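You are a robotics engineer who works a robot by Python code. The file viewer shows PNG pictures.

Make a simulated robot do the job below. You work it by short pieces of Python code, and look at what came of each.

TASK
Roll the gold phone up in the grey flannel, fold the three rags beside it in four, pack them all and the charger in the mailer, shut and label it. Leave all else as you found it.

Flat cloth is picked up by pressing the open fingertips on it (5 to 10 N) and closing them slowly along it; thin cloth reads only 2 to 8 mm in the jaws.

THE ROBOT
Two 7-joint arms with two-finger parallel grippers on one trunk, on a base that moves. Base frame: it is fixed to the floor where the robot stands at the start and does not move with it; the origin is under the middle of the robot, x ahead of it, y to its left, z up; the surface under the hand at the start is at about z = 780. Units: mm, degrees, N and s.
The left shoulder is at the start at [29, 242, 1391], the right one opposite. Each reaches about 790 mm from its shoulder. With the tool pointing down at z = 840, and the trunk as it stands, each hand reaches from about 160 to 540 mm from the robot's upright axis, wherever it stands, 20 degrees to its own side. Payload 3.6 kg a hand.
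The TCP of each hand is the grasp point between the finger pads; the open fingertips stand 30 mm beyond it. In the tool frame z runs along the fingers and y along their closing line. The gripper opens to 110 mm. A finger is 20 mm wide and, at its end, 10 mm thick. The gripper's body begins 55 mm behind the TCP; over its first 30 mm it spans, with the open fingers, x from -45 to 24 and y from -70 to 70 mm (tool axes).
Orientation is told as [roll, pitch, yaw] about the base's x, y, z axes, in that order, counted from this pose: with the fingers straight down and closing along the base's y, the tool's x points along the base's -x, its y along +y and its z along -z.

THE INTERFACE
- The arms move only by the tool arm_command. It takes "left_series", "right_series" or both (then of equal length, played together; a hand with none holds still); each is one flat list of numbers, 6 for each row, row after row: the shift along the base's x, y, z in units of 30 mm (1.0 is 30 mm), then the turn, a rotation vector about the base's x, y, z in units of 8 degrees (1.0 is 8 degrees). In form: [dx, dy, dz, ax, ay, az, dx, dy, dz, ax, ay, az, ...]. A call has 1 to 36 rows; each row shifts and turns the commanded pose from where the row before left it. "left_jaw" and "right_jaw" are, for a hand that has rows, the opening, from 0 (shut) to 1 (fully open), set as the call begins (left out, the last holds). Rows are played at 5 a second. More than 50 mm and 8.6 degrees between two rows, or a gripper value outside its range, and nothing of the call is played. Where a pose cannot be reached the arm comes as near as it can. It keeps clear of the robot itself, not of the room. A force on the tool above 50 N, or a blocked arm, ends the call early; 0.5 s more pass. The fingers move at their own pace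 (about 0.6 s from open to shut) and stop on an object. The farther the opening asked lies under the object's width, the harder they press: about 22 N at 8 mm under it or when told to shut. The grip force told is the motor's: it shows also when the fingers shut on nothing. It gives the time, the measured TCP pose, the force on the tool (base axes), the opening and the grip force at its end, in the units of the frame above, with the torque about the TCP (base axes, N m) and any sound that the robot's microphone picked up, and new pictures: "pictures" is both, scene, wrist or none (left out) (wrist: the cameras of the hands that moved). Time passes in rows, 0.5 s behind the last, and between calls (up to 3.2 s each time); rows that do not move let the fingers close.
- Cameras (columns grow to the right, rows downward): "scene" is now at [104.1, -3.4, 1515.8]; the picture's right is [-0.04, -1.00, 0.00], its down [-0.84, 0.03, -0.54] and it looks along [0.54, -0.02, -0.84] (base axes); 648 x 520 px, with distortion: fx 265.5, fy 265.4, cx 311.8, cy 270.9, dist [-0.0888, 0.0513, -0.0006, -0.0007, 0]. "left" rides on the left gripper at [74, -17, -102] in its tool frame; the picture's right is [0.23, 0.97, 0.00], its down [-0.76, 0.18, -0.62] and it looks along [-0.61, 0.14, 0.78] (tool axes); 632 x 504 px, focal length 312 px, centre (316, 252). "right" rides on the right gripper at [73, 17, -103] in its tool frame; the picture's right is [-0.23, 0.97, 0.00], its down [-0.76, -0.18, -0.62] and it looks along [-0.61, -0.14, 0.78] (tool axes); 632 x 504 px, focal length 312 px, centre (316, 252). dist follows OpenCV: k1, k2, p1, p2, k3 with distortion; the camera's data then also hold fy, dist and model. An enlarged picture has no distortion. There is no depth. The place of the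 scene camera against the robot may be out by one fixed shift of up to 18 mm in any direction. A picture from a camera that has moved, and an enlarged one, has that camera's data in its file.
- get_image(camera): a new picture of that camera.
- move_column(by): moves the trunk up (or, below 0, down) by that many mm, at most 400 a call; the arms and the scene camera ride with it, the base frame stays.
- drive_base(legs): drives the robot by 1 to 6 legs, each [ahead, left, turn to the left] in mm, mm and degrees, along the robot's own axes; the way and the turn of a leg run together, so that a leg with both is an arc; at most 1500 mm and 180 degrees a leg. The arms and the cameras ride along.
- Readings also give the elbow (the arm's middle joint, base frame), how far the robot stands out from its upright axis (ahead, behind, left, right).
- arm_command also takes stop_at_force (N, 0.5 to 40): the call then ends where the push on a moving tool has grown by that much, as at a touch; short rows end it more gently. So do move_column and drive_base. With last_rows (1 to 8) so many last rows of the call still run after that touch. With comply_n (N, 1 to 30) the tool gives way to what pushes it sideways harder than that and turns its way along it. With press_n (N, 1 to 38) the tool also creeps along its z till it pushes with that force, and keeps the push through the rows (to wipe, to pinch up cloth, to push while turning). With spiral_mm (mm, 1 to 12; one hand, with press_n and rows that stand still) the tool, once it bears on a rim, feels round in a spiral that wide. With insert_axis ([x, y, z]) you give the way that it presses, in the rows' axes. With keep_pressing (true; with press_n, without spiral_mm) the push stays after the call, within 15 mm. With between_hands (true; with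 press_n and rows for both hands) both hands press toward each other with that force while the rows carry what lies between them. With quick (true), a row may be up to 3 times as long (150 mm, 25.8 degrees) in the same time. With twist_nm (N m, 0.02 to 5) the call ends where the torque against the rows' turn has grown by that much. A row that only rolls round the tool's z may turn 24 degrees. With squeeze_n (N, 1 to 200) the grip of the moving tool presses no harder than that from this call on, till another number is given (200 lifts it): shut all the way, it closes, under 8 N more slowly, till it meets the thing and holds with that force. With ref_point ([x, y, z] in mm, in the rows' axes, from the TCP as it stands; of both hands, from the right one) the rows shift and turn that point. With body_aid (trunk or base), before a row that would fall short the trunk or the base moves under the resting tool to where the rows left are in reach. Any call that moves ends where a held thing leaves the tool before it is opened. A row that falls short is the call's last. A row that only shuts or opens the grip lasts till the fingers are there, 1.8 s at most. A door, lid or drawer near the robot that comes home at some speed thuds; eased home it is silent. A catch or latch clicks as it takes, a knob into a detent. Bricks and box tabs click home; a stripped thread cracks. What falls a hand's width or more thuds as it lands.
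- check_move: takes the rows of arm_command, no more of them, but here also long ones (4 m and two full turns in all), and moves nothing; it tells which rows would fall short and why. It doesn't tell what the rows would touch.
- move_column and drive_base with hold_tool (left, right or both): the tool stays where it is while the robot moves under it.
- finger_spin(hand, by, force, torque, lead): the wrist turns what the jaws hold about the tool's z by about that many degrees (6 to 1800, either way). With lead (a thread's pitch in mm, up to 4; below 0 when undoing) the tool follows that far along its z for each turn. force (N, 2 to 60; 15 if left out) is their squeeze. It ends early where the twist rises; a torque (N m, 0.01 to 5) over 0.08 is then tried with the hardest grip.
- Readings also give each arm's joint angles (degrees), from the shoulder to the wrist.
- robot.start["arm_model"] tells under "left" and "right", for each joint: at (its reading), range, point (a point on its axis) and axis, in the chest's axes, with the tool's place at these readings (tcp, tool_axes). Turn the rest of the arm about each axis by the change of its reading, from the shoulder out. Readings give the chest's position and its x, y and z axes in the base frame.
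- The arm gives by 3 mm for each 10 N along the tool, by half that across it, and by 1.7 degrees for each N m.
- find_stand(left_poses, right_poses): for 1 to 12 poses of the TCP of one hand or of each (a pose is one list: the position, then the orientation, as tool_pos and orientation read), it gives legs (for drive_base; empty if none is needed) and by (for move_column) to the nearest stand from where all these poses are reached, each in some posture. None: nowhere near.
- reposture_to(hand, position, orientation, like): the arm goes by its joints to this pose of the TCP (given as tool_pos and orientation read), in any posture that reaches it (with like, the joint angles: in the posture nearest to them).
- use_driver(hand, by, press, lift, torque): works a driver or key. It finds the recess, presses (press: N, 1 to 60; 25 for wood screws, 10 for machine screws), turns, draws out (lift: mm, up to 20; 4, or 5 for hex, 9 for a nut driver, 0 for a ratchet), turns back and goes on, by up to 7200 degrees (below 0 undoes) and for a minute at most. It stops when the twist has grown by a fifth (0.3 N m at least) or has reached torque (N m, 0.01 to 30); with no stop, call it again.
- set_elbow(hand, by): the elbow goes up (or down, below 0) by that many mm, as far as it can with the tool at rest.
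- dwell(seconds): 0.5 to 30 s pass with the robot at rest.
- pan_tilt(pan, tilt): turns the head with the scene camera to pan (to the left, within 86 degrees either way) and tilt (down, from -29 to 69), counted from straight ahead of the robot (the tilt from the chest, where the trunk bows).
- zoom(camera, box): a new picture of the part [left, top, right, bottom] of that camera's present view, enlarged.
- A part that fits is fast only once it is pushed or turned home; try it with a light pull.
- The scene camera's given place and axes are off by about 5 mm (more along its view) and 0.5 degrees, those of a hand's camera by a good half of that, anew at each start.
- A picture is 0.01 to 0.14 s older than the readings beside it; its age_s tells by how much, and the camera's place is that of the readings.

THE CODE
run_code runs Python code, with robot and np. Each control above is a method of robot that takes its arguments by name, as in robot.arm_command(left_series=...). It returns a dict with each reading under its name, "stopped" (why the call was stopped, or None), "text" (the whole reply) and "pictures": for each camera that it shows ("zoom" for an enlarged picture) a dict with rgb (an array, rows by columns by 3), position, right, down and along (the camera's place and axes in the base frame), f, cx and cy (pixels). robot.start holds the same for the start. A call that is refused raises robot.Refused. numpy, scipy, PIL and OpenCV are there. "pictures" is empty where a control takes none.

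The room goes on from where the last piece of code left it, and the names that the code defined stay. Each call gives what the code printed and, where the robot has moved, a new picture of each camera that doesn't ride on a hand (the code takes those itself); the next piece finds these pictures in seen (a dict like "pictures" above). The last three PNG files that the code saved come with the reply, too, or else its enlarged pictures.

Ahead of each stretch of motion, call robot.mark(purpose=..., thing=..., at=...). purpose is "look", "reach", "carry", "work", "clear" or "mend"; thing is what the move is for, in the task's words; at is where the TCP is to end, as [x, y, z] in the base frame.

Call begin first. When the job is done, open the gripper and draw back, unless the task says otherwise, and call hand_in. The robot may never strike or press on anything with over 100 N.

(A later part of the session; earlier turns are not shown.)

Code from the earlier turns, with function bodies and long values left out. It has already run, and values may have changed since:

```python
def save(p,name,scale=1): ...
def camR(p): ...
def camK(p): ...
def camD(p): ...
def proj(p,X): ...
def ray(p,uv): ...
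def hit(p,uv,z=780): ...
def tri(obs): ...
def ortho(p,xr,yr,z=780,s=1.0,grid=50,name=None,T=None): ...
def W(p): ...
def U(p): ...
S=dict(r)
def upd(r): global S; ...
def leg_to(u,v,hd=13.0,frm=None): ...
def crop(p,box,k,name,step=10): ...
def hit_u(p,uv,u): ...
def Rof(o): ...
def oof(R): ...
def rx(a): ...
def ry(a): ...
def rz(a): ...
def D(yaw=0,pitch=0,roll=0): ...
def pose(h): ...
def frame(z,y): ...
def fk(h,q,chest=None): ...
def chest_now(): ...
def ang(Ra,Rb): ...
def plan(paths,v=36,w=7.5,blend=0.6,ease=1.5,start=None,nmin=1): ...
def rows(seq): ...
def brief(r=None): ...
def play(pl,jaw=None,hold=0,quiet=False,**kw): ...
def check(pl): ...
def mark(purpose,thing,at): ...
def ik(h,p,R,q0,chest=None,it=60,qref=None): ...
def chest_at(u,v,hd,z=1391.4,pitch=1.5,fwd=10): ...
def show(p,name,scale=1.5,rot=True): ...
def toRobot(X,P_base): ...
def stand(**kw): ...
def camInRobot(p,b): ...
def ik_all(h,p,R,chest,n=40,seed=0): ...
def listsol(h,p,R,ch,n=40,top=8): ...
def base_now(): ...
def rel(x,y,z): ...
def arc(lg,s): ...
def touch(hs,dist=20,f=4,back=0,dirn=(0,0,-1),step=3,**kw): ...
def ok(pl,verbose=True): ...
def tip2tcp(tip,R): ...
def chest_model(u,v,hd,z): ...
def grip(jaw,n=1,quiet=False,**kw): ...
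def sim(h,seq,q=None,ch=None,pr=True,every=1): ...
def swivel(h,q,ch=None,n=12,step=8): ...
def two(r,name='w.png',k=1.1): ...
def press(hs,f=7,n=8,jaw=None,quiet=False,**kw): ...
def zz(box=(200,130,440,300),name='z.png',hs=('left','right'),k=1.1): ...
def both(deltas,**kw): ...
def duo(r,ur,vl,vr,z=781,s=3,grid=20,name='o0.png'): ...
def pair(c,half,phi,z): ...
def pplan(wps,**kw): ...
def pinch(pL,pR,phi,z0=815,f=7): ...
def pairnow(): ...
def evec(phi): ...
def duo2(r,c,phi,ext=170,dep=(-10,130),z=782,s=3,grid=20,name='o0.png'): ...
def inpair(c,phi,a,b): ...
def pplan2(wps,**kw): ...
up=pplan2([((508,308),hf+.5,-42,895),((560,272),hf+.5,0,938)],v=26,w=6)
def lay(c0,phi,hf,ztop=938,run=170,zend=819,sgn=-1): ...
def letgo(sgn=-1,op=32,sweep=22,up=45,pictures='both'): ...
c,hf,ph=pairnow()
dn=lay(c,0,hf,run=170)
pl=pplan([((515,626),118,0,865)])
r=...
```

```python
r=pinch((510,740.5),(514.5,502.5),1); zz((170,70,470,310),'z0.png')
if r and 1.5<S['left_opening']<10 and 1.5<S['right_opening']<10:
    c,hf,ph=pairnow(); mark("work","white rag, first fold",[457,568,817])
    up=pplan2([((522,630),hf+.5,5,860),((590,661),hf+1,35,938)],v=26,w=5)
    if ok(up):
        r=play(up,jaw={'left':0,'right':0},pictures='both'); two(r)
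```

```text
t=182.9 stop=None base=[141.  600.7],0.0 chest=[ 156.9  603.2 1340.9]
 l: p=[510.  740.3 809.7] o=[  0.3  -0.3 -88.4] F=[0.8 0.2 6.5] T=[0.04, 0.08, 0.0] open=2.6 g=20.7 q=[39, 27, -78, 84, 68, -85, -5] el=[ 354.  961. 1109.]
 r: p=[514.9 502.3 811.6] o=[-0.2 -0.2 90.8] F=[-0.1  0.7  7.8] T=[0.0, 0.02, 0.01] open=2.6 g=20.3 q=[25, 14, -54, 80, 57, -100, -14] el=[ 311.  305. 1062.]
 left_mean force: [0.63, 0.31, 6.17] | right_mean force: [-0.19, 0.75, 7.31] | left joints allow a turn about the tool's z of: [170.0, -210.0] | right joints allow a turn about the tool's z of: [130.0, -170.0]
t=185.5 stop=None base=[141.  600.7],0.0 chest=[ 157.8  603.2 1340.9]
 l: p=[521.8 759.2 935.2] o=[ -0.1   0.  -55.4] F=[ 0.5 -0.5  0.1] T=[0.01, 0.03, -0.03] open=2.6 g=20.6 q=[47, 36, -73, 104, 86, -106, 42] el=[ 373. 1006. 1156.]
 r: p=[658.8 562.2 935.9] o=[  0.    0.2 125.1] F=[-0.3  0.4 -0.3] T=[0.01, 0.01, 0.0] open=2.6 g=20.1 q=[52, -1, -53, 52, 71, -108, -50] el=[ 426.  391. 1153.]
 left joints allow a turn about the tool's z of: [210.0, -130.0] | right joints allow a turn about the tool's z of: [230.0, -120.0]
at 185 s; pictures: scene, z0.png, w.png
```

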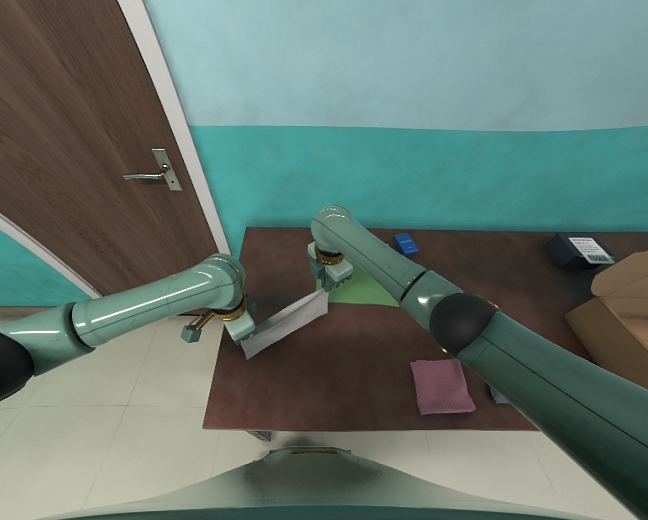

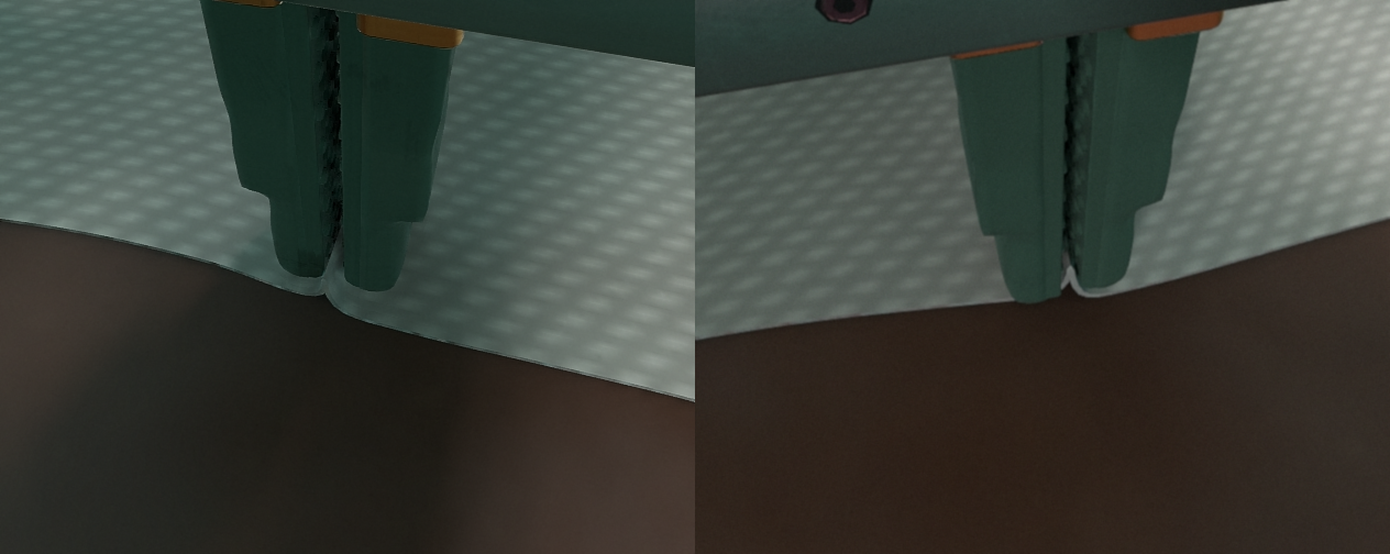

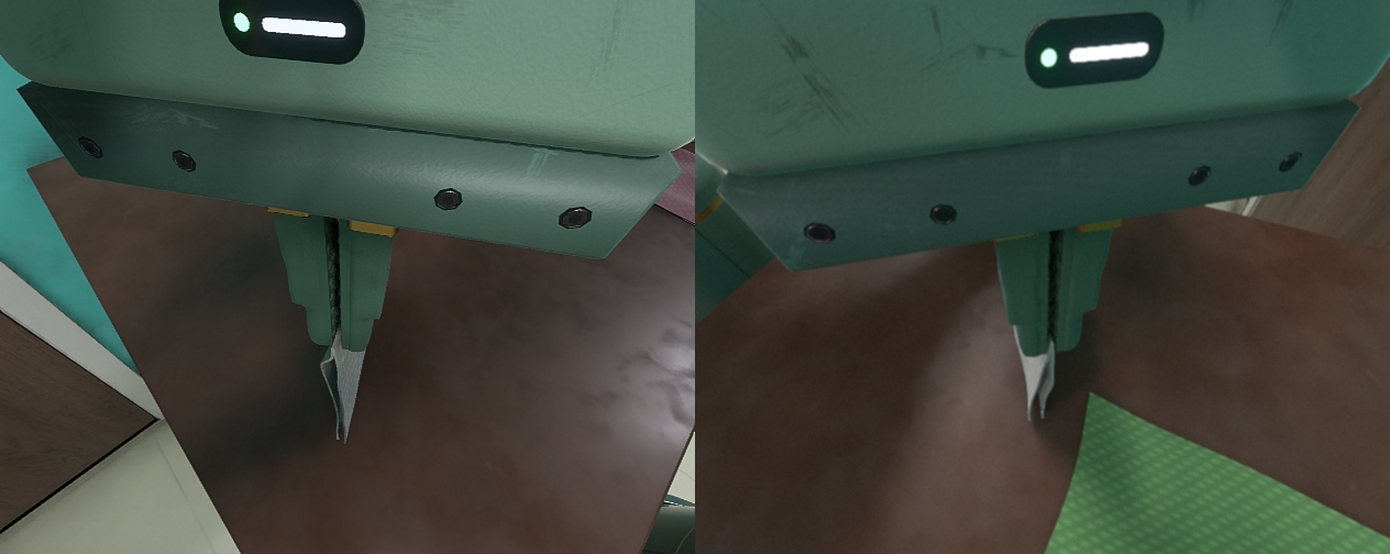

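```python
c,hf,ph=pairnow()
dn=pplan2([((570,647),hf,35,927),((460,570),hf,35,816)],v=22,w=5)
if ok(dn):
    r=play(dn,quiet=True)
    mark("clear","white rag",[432,550,817])
    r=play(both([-34*evec(35)],v=10),jaw={'left':20,'right':20},quiet=True)
    mark("reach","white rag",[502,604,812])
    c=pairnow()[0]
    pl=pplan([(c[:2],hf,33,852),((470,578),95,-10,868),((502,603),58,-55,865)])
    if ok(pl):
        r=play(pl,pictures='both'); duo2(r,(502,603),-55,ext=150)
```

```text
t=194.3 stop=None base=[141.  600.7],0.0 chest=[ 157.6  602.9 1341.5]
 l: p=[549.4 635.6 865.5] o=[   0.    0. -145.] F=[0.3 0.  0.3] T=[-0.02, 0.05, -0.01] open=20.4 g=0.0 q=[51, 12, -84, 75, 79, -92, -52] el=[ 414.  878. 1138.]
 r: p=[453.8 569.1 864.8] o=[ 0.2  0.  35. ] F=[ 0.3 -0.2 -0.1] T=[0.02, 0.06, 0.02] open=19.6 g=0.1 q=[12, 3, -45, 95, 52, -124, 54] el=[ 249.  365. 1036.]
 left joints allow a turn about the tool's z of: [120.0, -230.0] | right joints allow a turn about the tool's z of: [30.0, -250.0]
at 194 s; pictures: scene, o0.png
```

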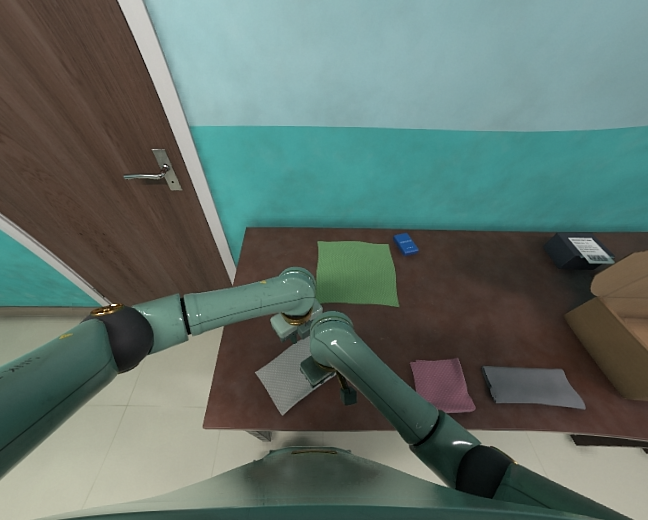

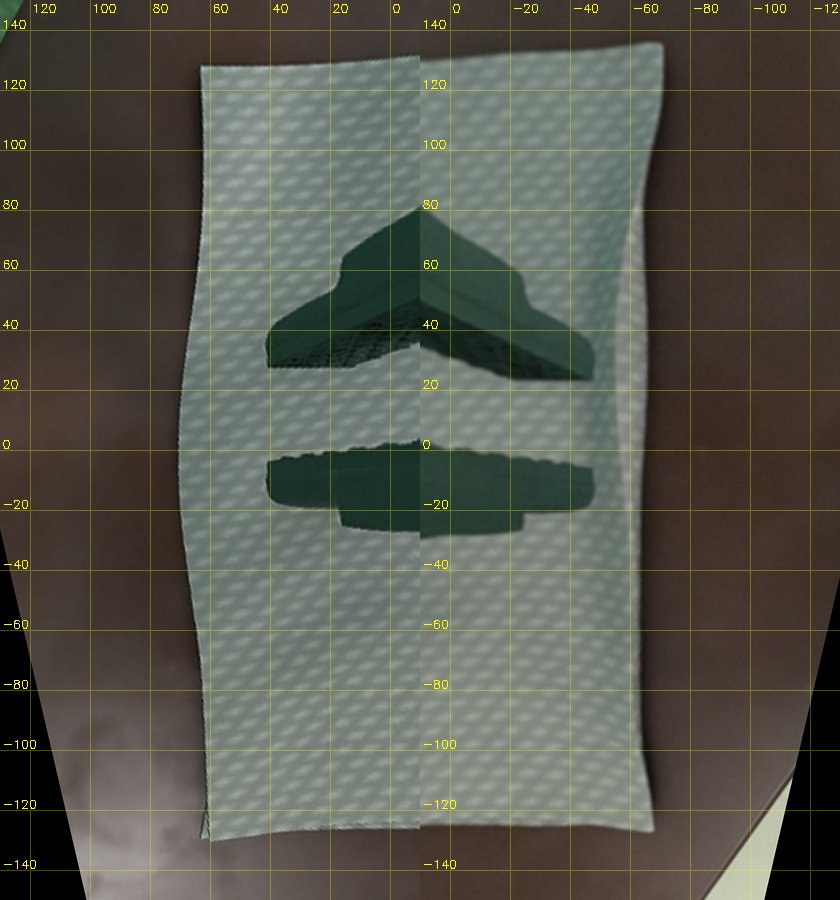

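```python
def pinch(pL,pR,phi,z0=815,f=7,op=None):
    pl=plan({'left':[([*pL,z0],D(phi-90))],'right':[([*pR,z0+1],D(phi+90))]},v=22)
    if not ok(pl): return None
    play(pl,quiet=True,jaw={'left':op,'right':op} if op else None); press(['left','right'],f,4,quiet=True)
    return press(['left','right'],f,2,jaw=0,squeeze_n=22,pictures='wrist')
pL=inpair((502,603),-55,-3,51); pR=inpair((502,603),-55,3,-57)
r=pinch(pL,pR,-52,z0=816,f=9,op=44); two(r,'w0.png')
mark("work","white rag, second fold",[392,610,819])
c,hf,ph=pairnow()
r=play(pplan2([(c[:2]+[4,0],hf+.5,ph+4,866)],v=20),jaw={'left':0,'right':0},pictures='wrist'); two(r,'w1.png')
```

```text
t=202.6 stop=None base=[141.  600.7],0.0 chest=[ 156.4  603.4 1341.4]
 l: p=[542.6 635.  810.9] o=[   0.1    0.3 -141.8] F=[-0.7  1.3  9.5] T=[0.06, 0.13, 0.0] open=10.4 g=21.5 q=[47, 8, -85, 64, 72, -83, -56] el=[ 398.  857. 1118.]
 r: p=[457.  569.5 811.7] o=[-0.1 -0.1 38. ] F=[-0.7  1.7  8.5] T=[0.07, 0.04, 0.0] open=8.1 g=11.5 q=[15, 4, -50, 84, 46, -107, 44] el=[ 261.  359. 1039.]
 left_mean force: [-0.79, 1.1, 9.19] | right_mean force: [-1.03, 0.48, 9.91] | left joints allow a turn about the tool's z of: [120.0, -250.0] | right joints allow a turn about the tool's z of: [50.0, -240.0]
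t=203.9 stop=None base=[141.  600.7],0.0 chest=[ 158.   602.8 1341.5]
 l: p=[544.2 639.2 863.5] o=[   0.1   -0.1 -138.5] F=[ 0.3 -0.4  0.1] T=[0.02, 0.07, 0.0] open=10.4 g=20.7 q=[50, 12, -83, 76, 78, -93, -45] el=[ 410.  883. 1134.]
 r: p=[463.  564.4 863. ] o=[ 0.  -0.2 41.2] F=[ 0.6 -0.  -0.2] T=[0.02, 0.05, 0.02] open=1.9 g=21.6 q=[14, 4, -46, 94, 53, -122, 47] el=[ 258.  359. 1038.]
 left joints allow a turn about the tool's z of: [130.0, -240.0] | right joints allow a turn about the tool's z of: [40.0, -240.0]
at 204 s; pictures: scene, w0.png, w1.png
```

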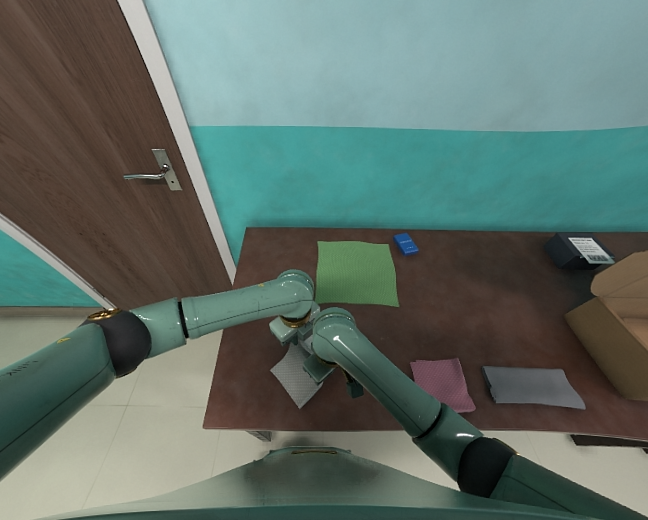

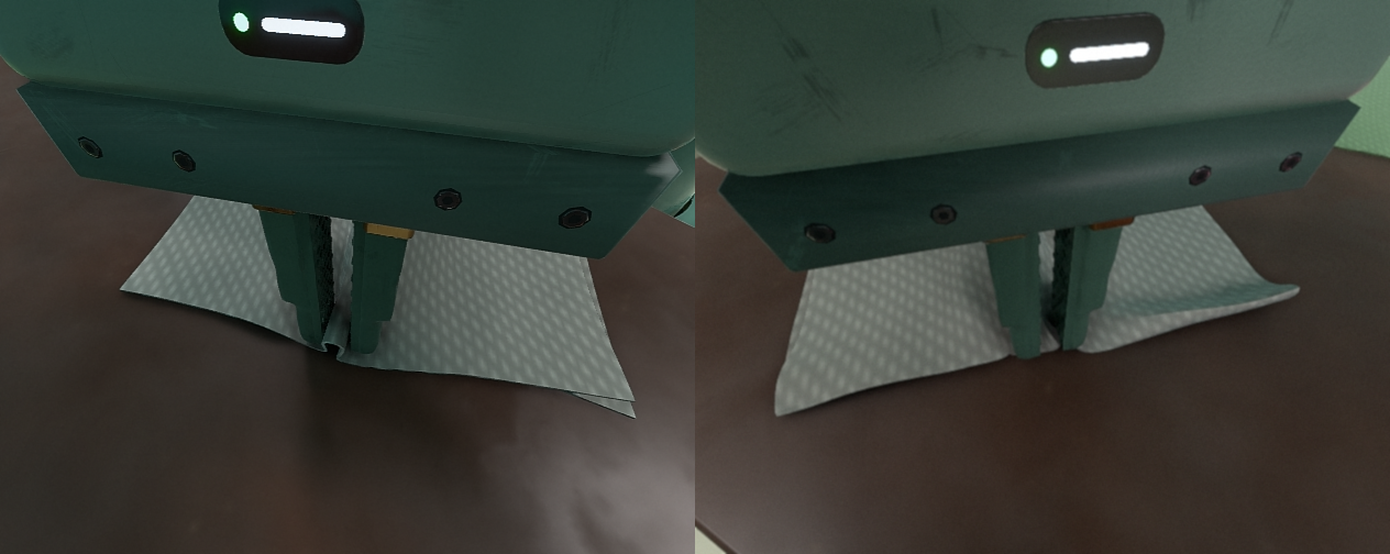

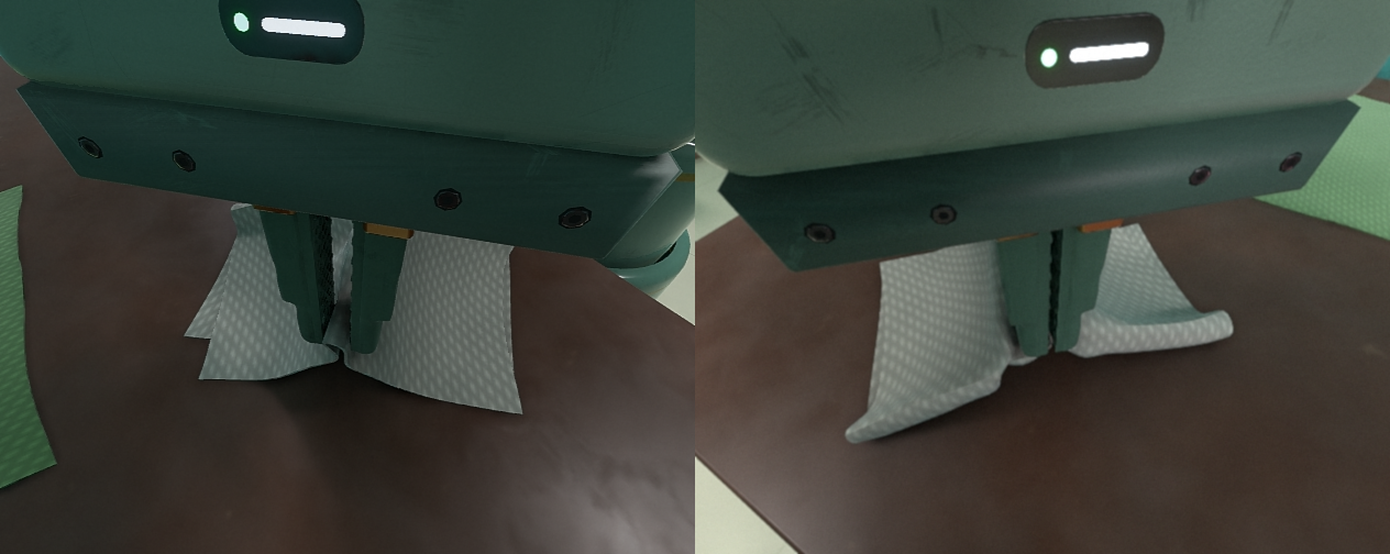

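```python
c,hf,ph=pairnow()
up=pplan2([((514,603),hf,-40,900),((562,612),hf,0,938)],v=26,w=6)
if ok(up):
    r=play(up,pictures='both'); zz((150,0,490,270),'z1.png')
    z=robot.zoom(camera='scene',box=[250,280,370,380])['pictures']['zoom']; save(z,'z0.png',1.2)
```

```text
t=206.4 stop=None base=[141.  600.7],0.0 chest=[ 157.9  602.8 1341.5]
 l: p=[561.9 666.9 937.8] o=[ -0.2  -0.2 -90.3] F=[ 0.5 -0.2  0.2] T=[0.02, 0.06, 0.0] open=10.0 g=19.8 q=[56, 19, -79, 88, 89, -104, 9] el=[ 425.  920. 1163.]
 r: p=[562.1 557.  937.6] o=[-0.3  0.1 90. ] F=[ 0.2 -0.  -0.2] T=[0.02, 0.03, -0.01] open=1.9 g=21.8 q=[34, 4, -46, 85, 72, -131, 4] el=[ 355.  358. 1083.]
 left joints allow a turn about the tool's z of: [180.0, -160.0] | right joints allow a turn about the tool's z of: [100.0, -180.0]
at 207 s; pictures: scene, z1.png, z0.png
```

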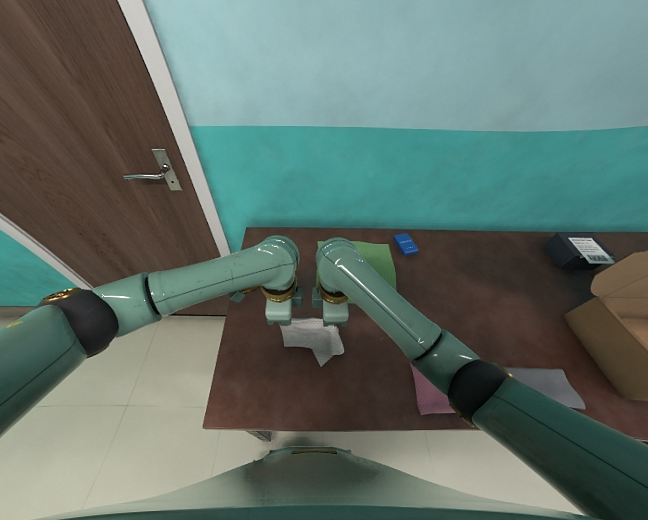

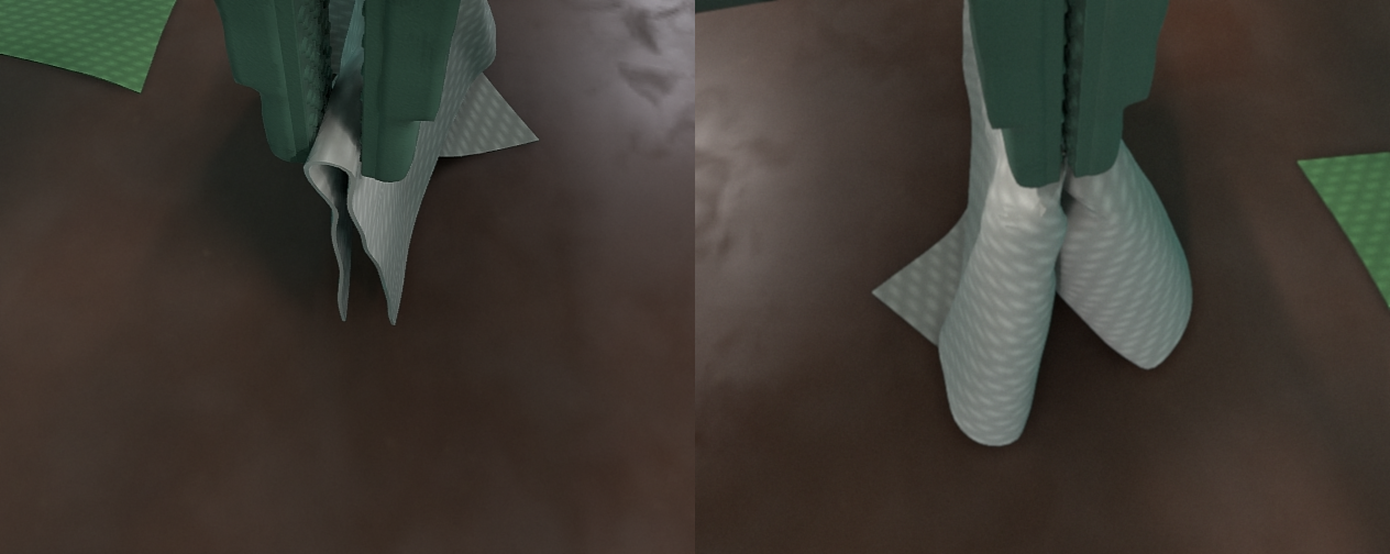

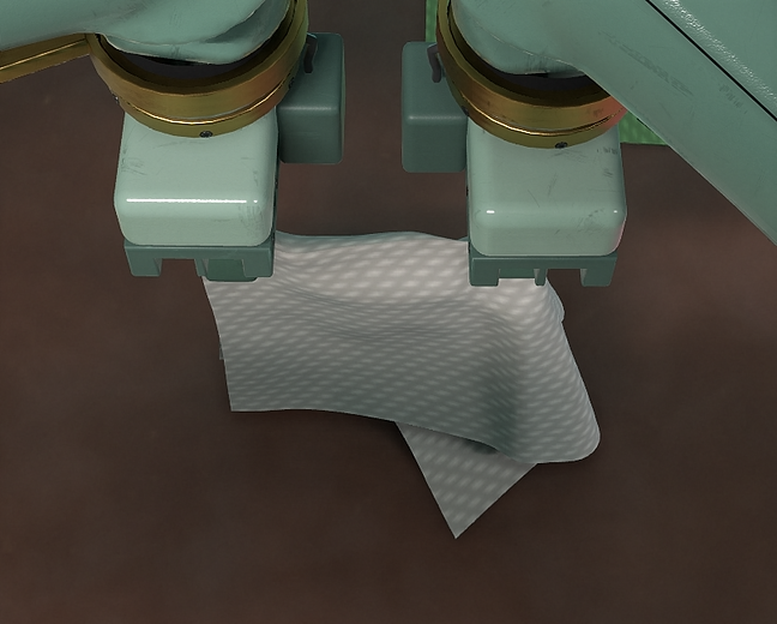

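```python
c,hf,ph=pairnow()
mark("mend","white rag",[470,700,830])
pl=pplan2([((552,622),hf,22,925),((505,668),hf,35,872),((462,722),hf,35,832)],v=20,w=6)
if ok(pl):
    r=play(pl,pictures='both'); two(r)
    z=robot.zoom(camera='scene',box=[220,300,370,420])['pictures']['zoom']; save(z,'z0.png',1.4)
```

```text
t=210.2 stop=None base=[141.  600.7],0.0 chest=[ 157.8  603.1 1341.5]
 l: p=[429.9 767.2 831.6] o=[ -0.   -0.1 -54.9] F=[ 0.4 -0.3  0.6] T=[0.01, 0.04, 0.02] open=9.6 g=19.5 q=[36, 39, -84, 105, 65, -87, 42] el=[ 326. 1018. 1125.]
 r: p=[493.  677.5 831.9] o=[ -0.1   0.2 124.9] F=[0.1 0.1 0.1] T=[-0.01, 0.02, -0.01] open=1.9 g=21.8 q=[33, -10, -65, 60, 54, -100, -35] el=[ 340.  440. 1085.]
 left joints allow a turn about the tool's z of: [240.0, -170.0] | right joints allow a turn about the tool's z of: [10.0, -140.0]
at 211 s; pictures: scene, w.png, z0.png
```

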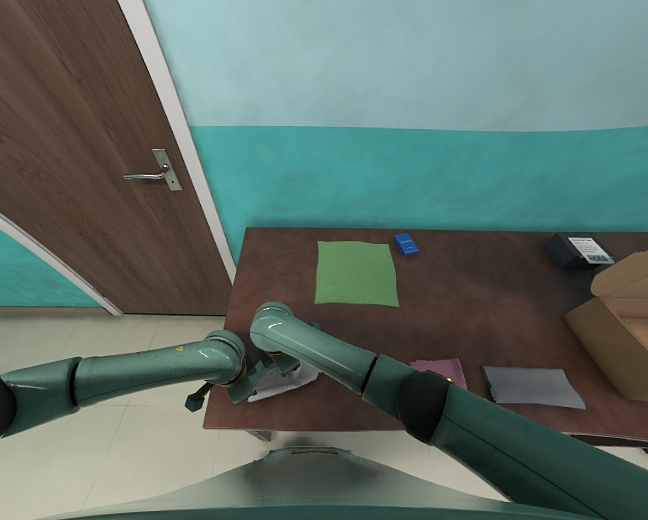

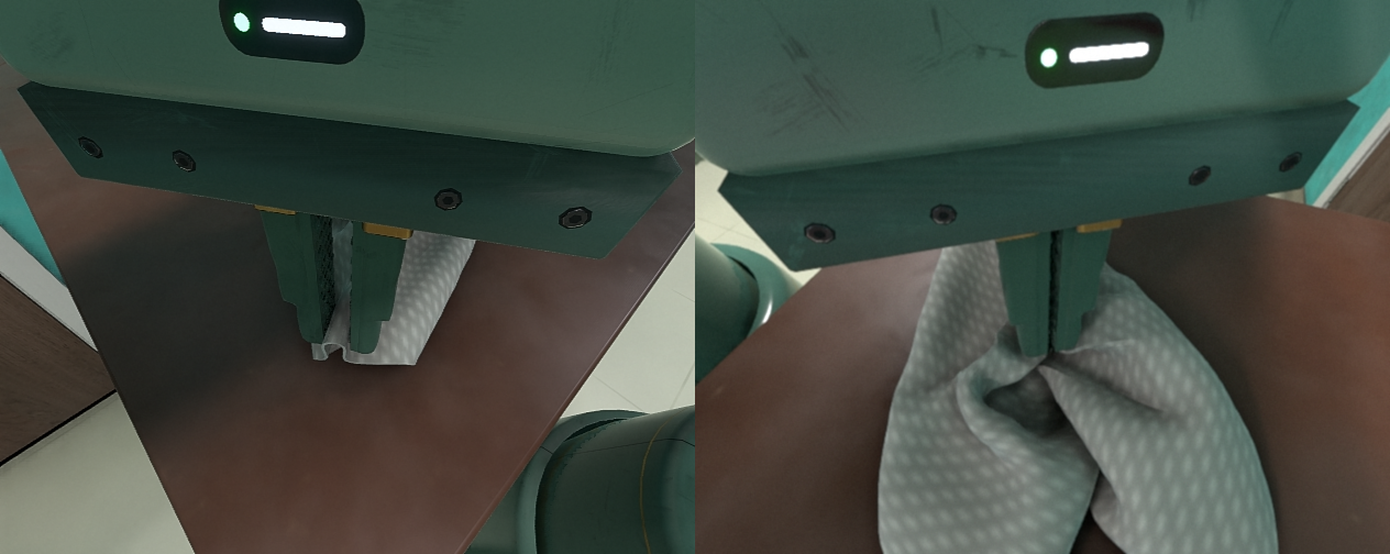

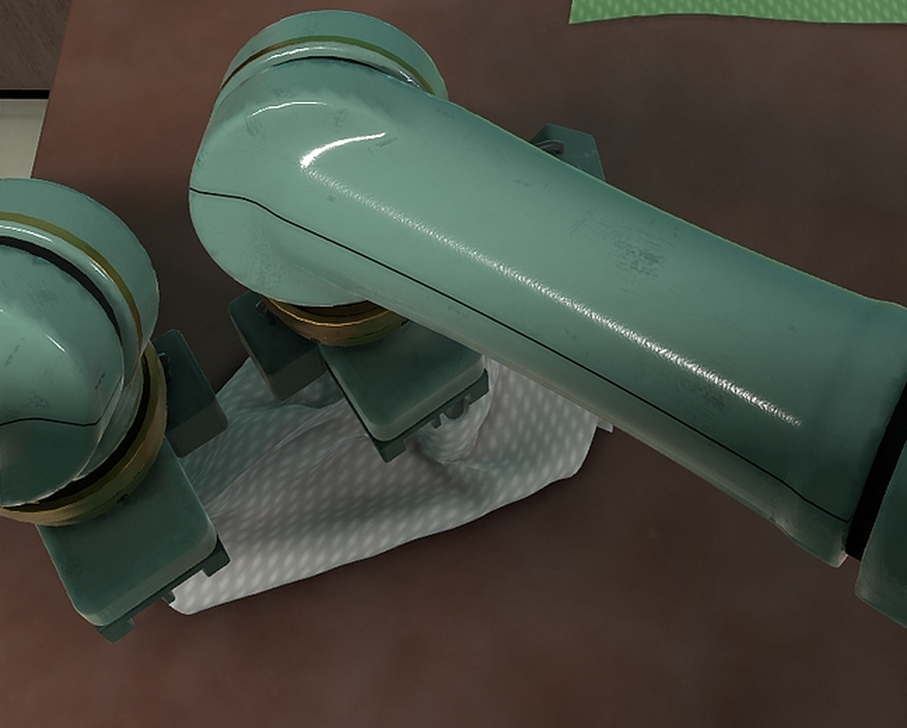

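```python
mark("mend","white rag",[560,520,930])
pl=plan({'right':[([497,672,865],None),([540,520,925],D(110))]},v=28)
if ok(pl):
    r=play(pl,jaw={'right':32},pictures='both'); show(r['pictures']['right'],'r.png',1.4)
    z=robot.zoom(camera='scene',box=[220,300,370,420])['pictures']['zoom']; save(z,'z0.png',1.4)
    ortho(z,(380,680),(480,820),z=785,s=3,grid=20,name='o0.png',T=W)
```

```text
t=212.8 stop=None base=[141.  600.7],0.0 chest=[ 157.9  602.9 1341.5]
 l: p=[430.6 766.9 831.3] o=[  0.2   0.3 -54.8] F=[ 0.6 -0.2  0.4] T=[0.02, 0.08, 0.01] open=9.6 g=19.0 q=[36, 38, -84, 104, 65, -88, 42] el=[ 327. 1016. 1125.]
 r: p=[540.3 519.9 925.8] o=[  0.5   0.  110.2] F=[ 0.3  0.2 -0.4] T=[-0.03, 0.07, 0.02] open=31.8 g=0.2 q=[30, 12, -47, 92, 76, -130, -15] el=[ 339.  318. 1076.]
 right joints allow a turn about the tool's z of: [130.0, -160.0]
at 213 s; pictures: scene, r.png, z0.png, o0.png
```

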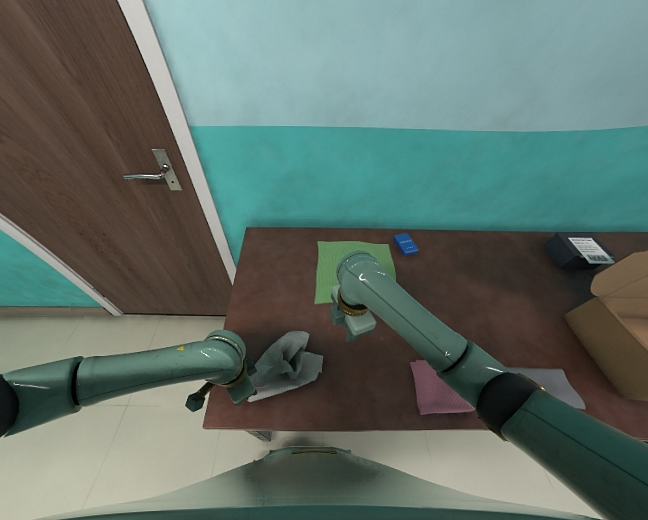

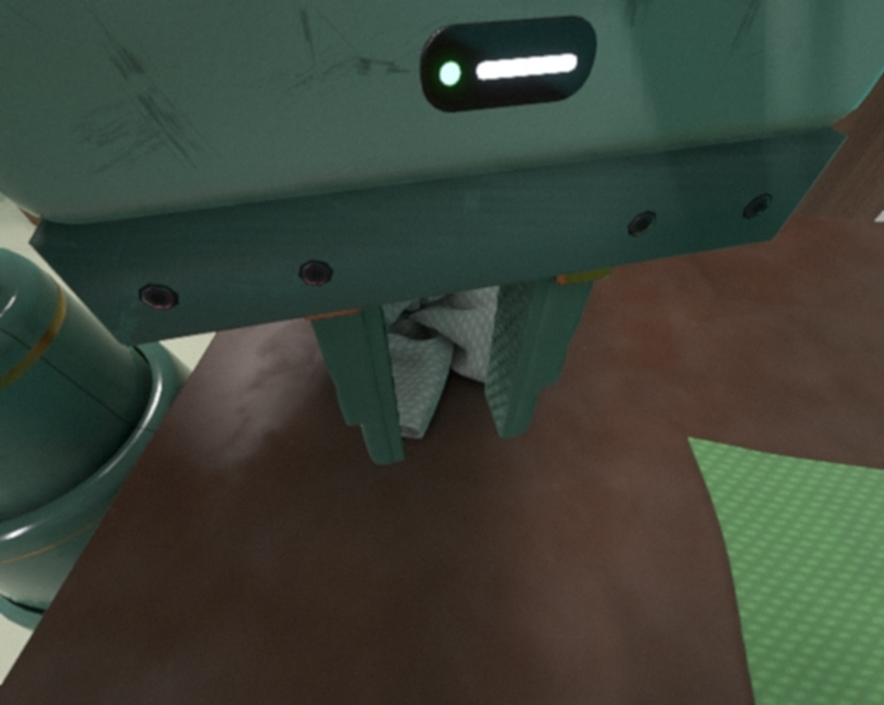

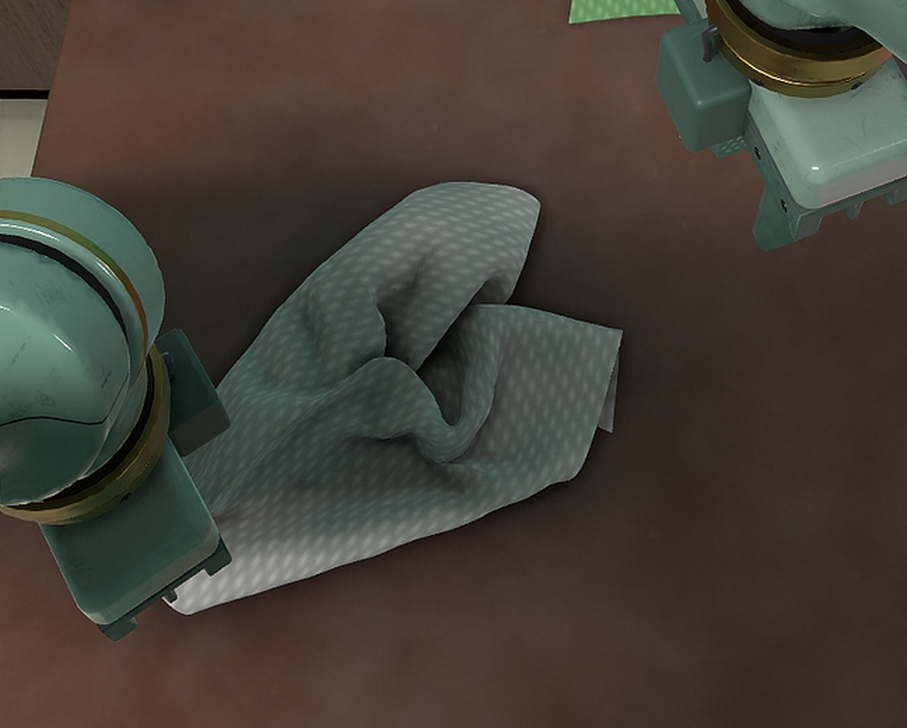

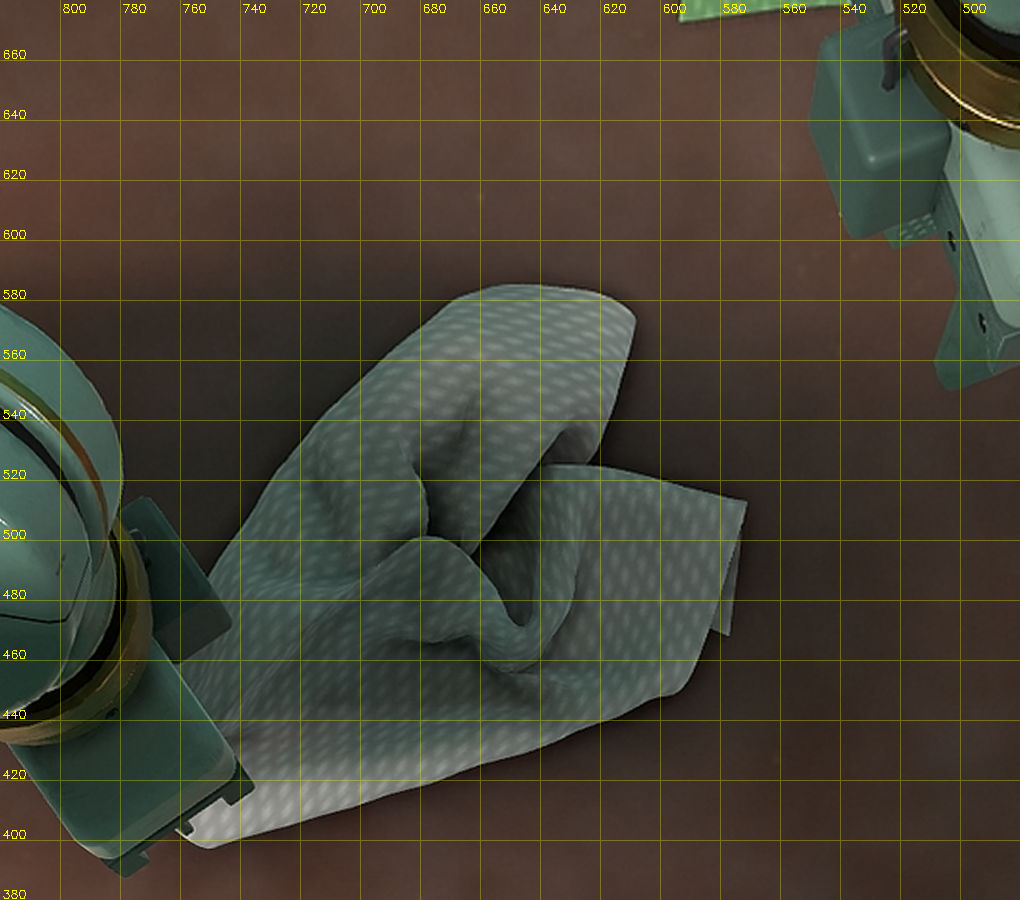

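```python
mark("mend","white rag",[700,720,1120])
pl=plan({'left':[([500,750,960],D(-35)),([700,720,1122],D(0))]},v=30)
sim('left',pl['left'],every=3)
if ok(pl):
    r=play(pl,pictures='both',hold=2); show(r['pictures']['left'],'l.png',1.3)
    z=robot.zoom(camera='scene',box=[180,180,360,340])['pictures']['zoom']; save(z,'z0.png',1.4)
```

```text
[435. 766. 839.] [ 37.  39. -84. 105.  66. -89.  44.] 0 el [ 330. 1016. 1127.]
[473. 757. 910.] [  45.   39.  -79.  110.   80. -101.   59.] 0 el [ 359. 1017. 1151.]
[522. 747. 977.] [  55.   36.  -76.  109.   94. -110.   73.] 0 el [ 395. 1006. 1182.]
[ 587.  737. 1030.] [  65.   31.  -74.   98.  104. -114.   81.] 0 el [ 431.  981. 1215.]
[ 652.  727. 1083.] [  74.   24.  -73.   81.  111. -118.   86.] 0 el [ 462.  944. 1253.]
[ 700.  720. 1122.] [  80.   17.  -72.   65.  114. -120.   87.] 0 el [ 480.  906. 1283.]
t=216.6 stop=None base=[141.  600.7],0.0 chest=[ 157.9  603.  1341.5]
 l: p=[ 699.7  720.6 1122.5] o=[-0.1  0.   0.1] F=[ 0.3 -0.1  0.1] T=[-0.0, 0.04, 0.0] open=3.0 g=4.6 q=[81, 17, -74, 65, 115, -119, 86] el=[ 481.  908. 1288.]
 r: p=[540.4 519.9 925.3] o=[  0.6   0.  110.3] F=[0.  0.1 0. ] T=[-0.02, 0.04, 0.02] open=31.8 g=0.2 q=[30, 12, -47, 92, 76, -130, -16] el=[ 339.  318. 1076.]
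 left_mean force: [0.57, 0.06, 0.23] | right_mean force: [0.09, 0.23, -0.06] | left joints allow a turn about the tool's z of: [270.0, -90.0]
at 217 s; pictures: scene, l.png, z0.png
```

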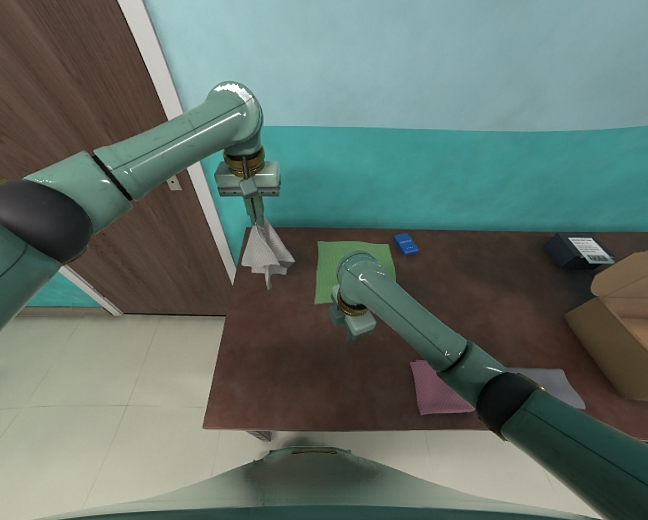

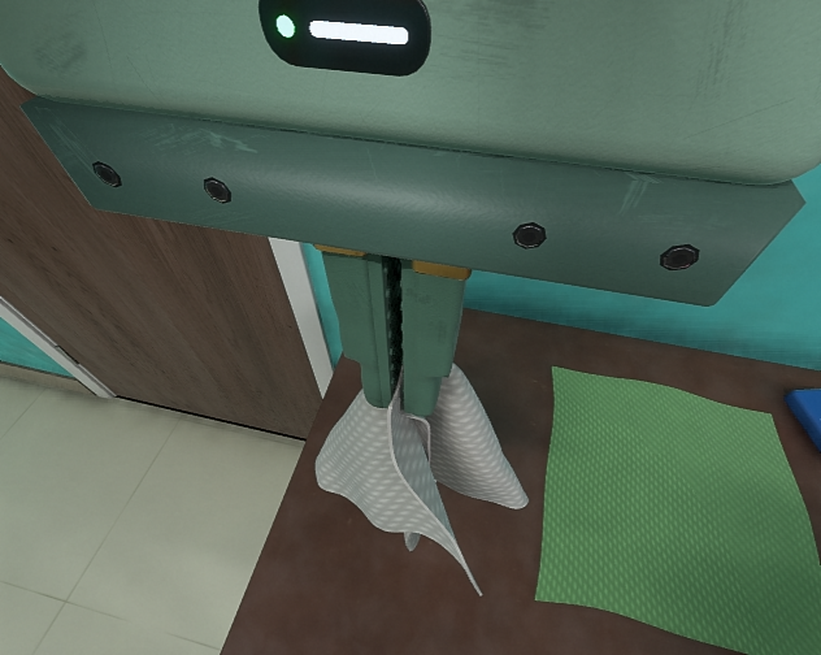

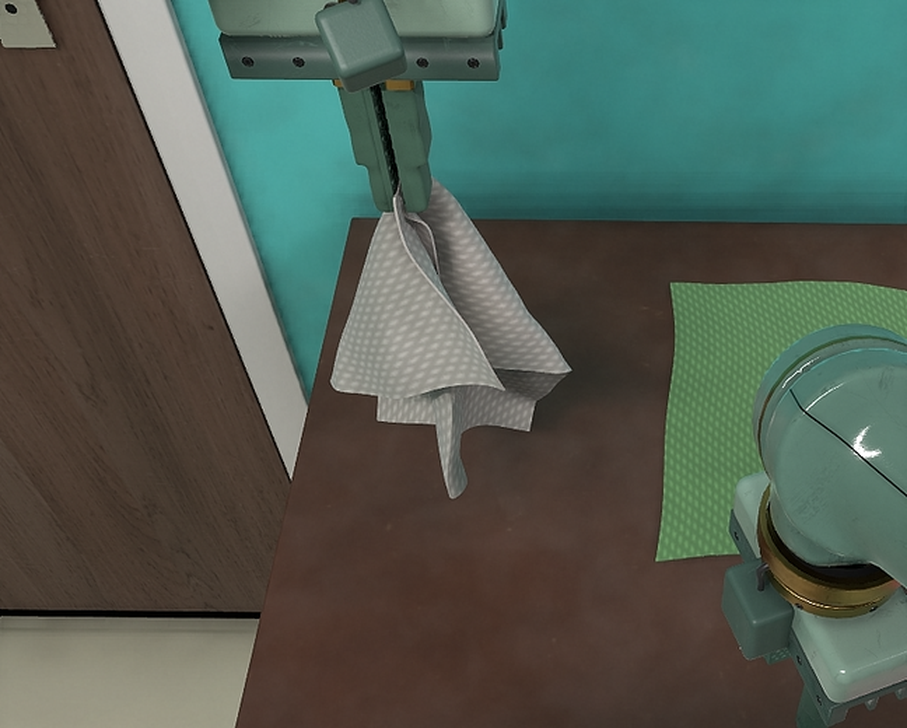

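```python
mark("mend","white rag",[395,700,835])
pl=plan({'left':[[675,718,1085],[600,714,1025],[395,700,835]]},v=24)
sim('left',pl['left'],every=5)
if ok(pl):
    r=play(pl,jaw={'left':0},pictures='both'); show(r['pictures']['left'],'l.png',1.3)
    z=robot.zoom(camera='scene',box=[210,290,360,410])['pictures']['zoom']; save(z,'z0.png',1.4)
    ortho(z,(380,720),(520,850),z=783,s=2.6,grid=20,name='o0.png',T=W)
```

```text
[ 696.  720. 1116.] [  80.   18.  -75.   67.  115. -118.   87.] 0 el [ 479.  911. 1284.]
[ 617.  715. 1039.] [  70.   26.  -78.   88.  106. -111.   97.] 0 el [ 452.  953. 1234.]
[532. 709. 962.] [  59.   30.  -83.  102.   92. -104.  104.] 0 el [ 419.  974. 1187.]
[449. 704. 885.] [ 47.  30. -89. 107.  75. -97. 109.] 0 el [ 378.  977. 1139.]
[395. 700. 835.] [ 39.  30. -93. 106.  64. -92. 112.] 0 el [ 349.  973. 1111.]
t=221.3 stop=None base=[141.  600.7],0.0 chest=[ 157.9  602.9 1341.2]
 l: p=[394.1 699.5 834.8] o=[-0.3  0.   0.2] F=[ 0.7 -0.1  0.4] T=[0.02, 0.08, -0.01] open=3.0 g=4.4 q=[38, 30, -91, 106, 64, -93, 111] el=[ 343.  974. 1107.]
 r: p=[540.3 519.8 925.4] o=[  0.5   0.  110.3] F=[ 0.2  0.1 -0.1] T=[-0.02, 0.05, 0.02] open=31.8 g=0.0 q=[30, 12, -47, 92, 76, -130, -15] el=[ 339.  318. 1076.]
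 left joints allow a turn about the tool's z of: [310.0, -110.0]
at 221 s; pictures: scene, l.png, z0.png, o0.png
```

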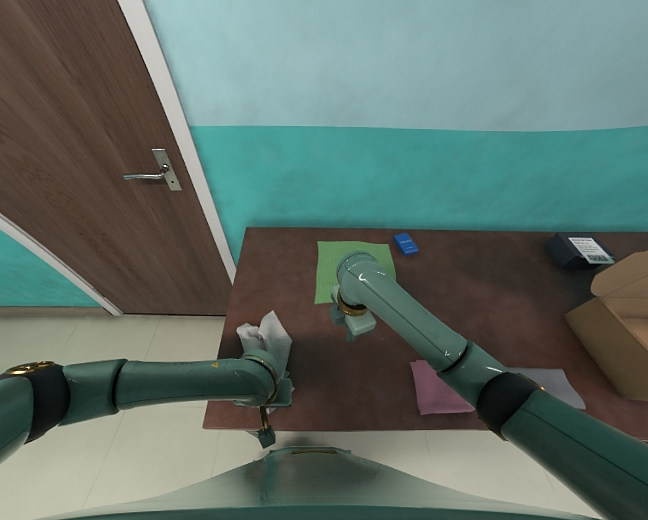

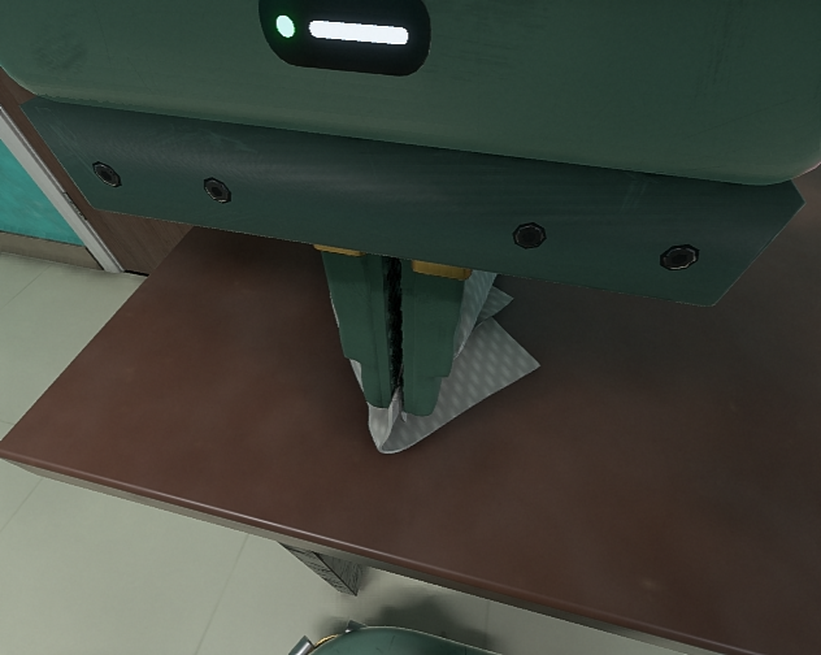

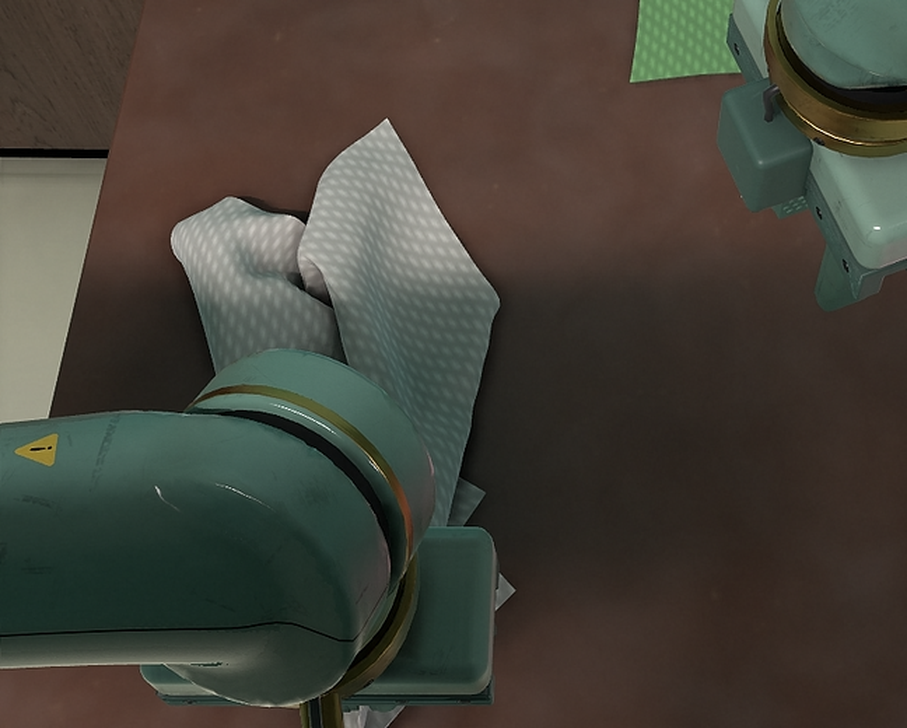

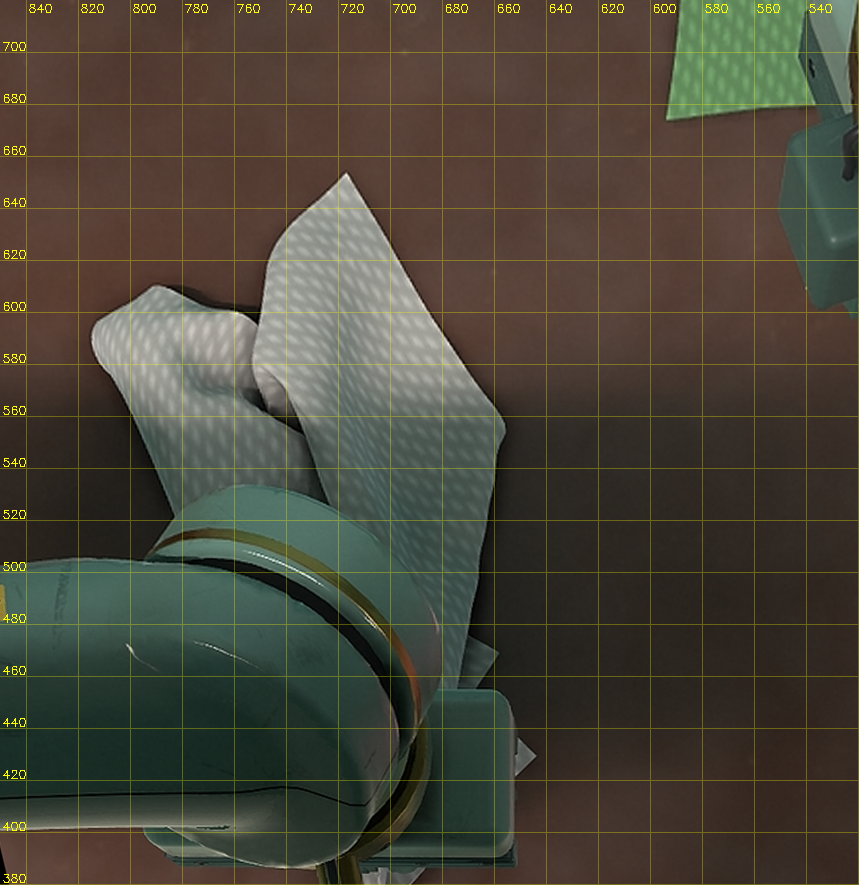

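```python
mark("mend","white rag",[412,762,826])
r=play(plan({'left':[[400,735,838],[414,765,826]]},v=16),quiet=True)
pl=plan({'left':[([416,768,862],D(-15)),([520,760,900],D(-80)),([632,722,885],D(-148))],'right':[([535,515,925],None),([500,520,915],D(95)),([470,540,900],D(80))]},v=28,w=8)
if ok(pl):
    r=play(pl,jaw={'left':32},pictures='both'); two(r)
    z=robot.zoom(camera='scene',box=[210,290,360,410])['pictures']['zoom']; save(z,'z0.png',1.4)
    ortho(z,(380,720),(520,850),z=783,s=2.6,grid=20,name='o0.png',T=W)
```

```text
t=227.7 stop=None base=[141.  600.7],0.0 chest=[ 158.1  603.  1340.8]
 l: p=[631.5 721.7 885.3] o=[   0.1   -0.3 -148.2] F=[-0.  -0.1  0.4] T=[0.01, 0.01, 0.0] open=31.8 g=0.1 q=[61, 18, -88, 64, 90, -84, -74] el=[ 440.  911. 1182.]
 r: p=[469.7 539.9 899.9] o=[-0.1  0.1 80.1] F=[-0.1 -0.3  0. ] T=[0.04, 0.01, 0.0] open=31.8 g=0.1 q=[18, 10, -47, 102, 67, -132, 18] el=[ 278.  327. 1046.]
 left joints allow a turn about the tool's z of: [90.0, -240.0] | right joints allow a turn about the tool's z of: [70.0, -200.0]
at 228 s; pictures: scene, w.png, z0.png, o0.png
```

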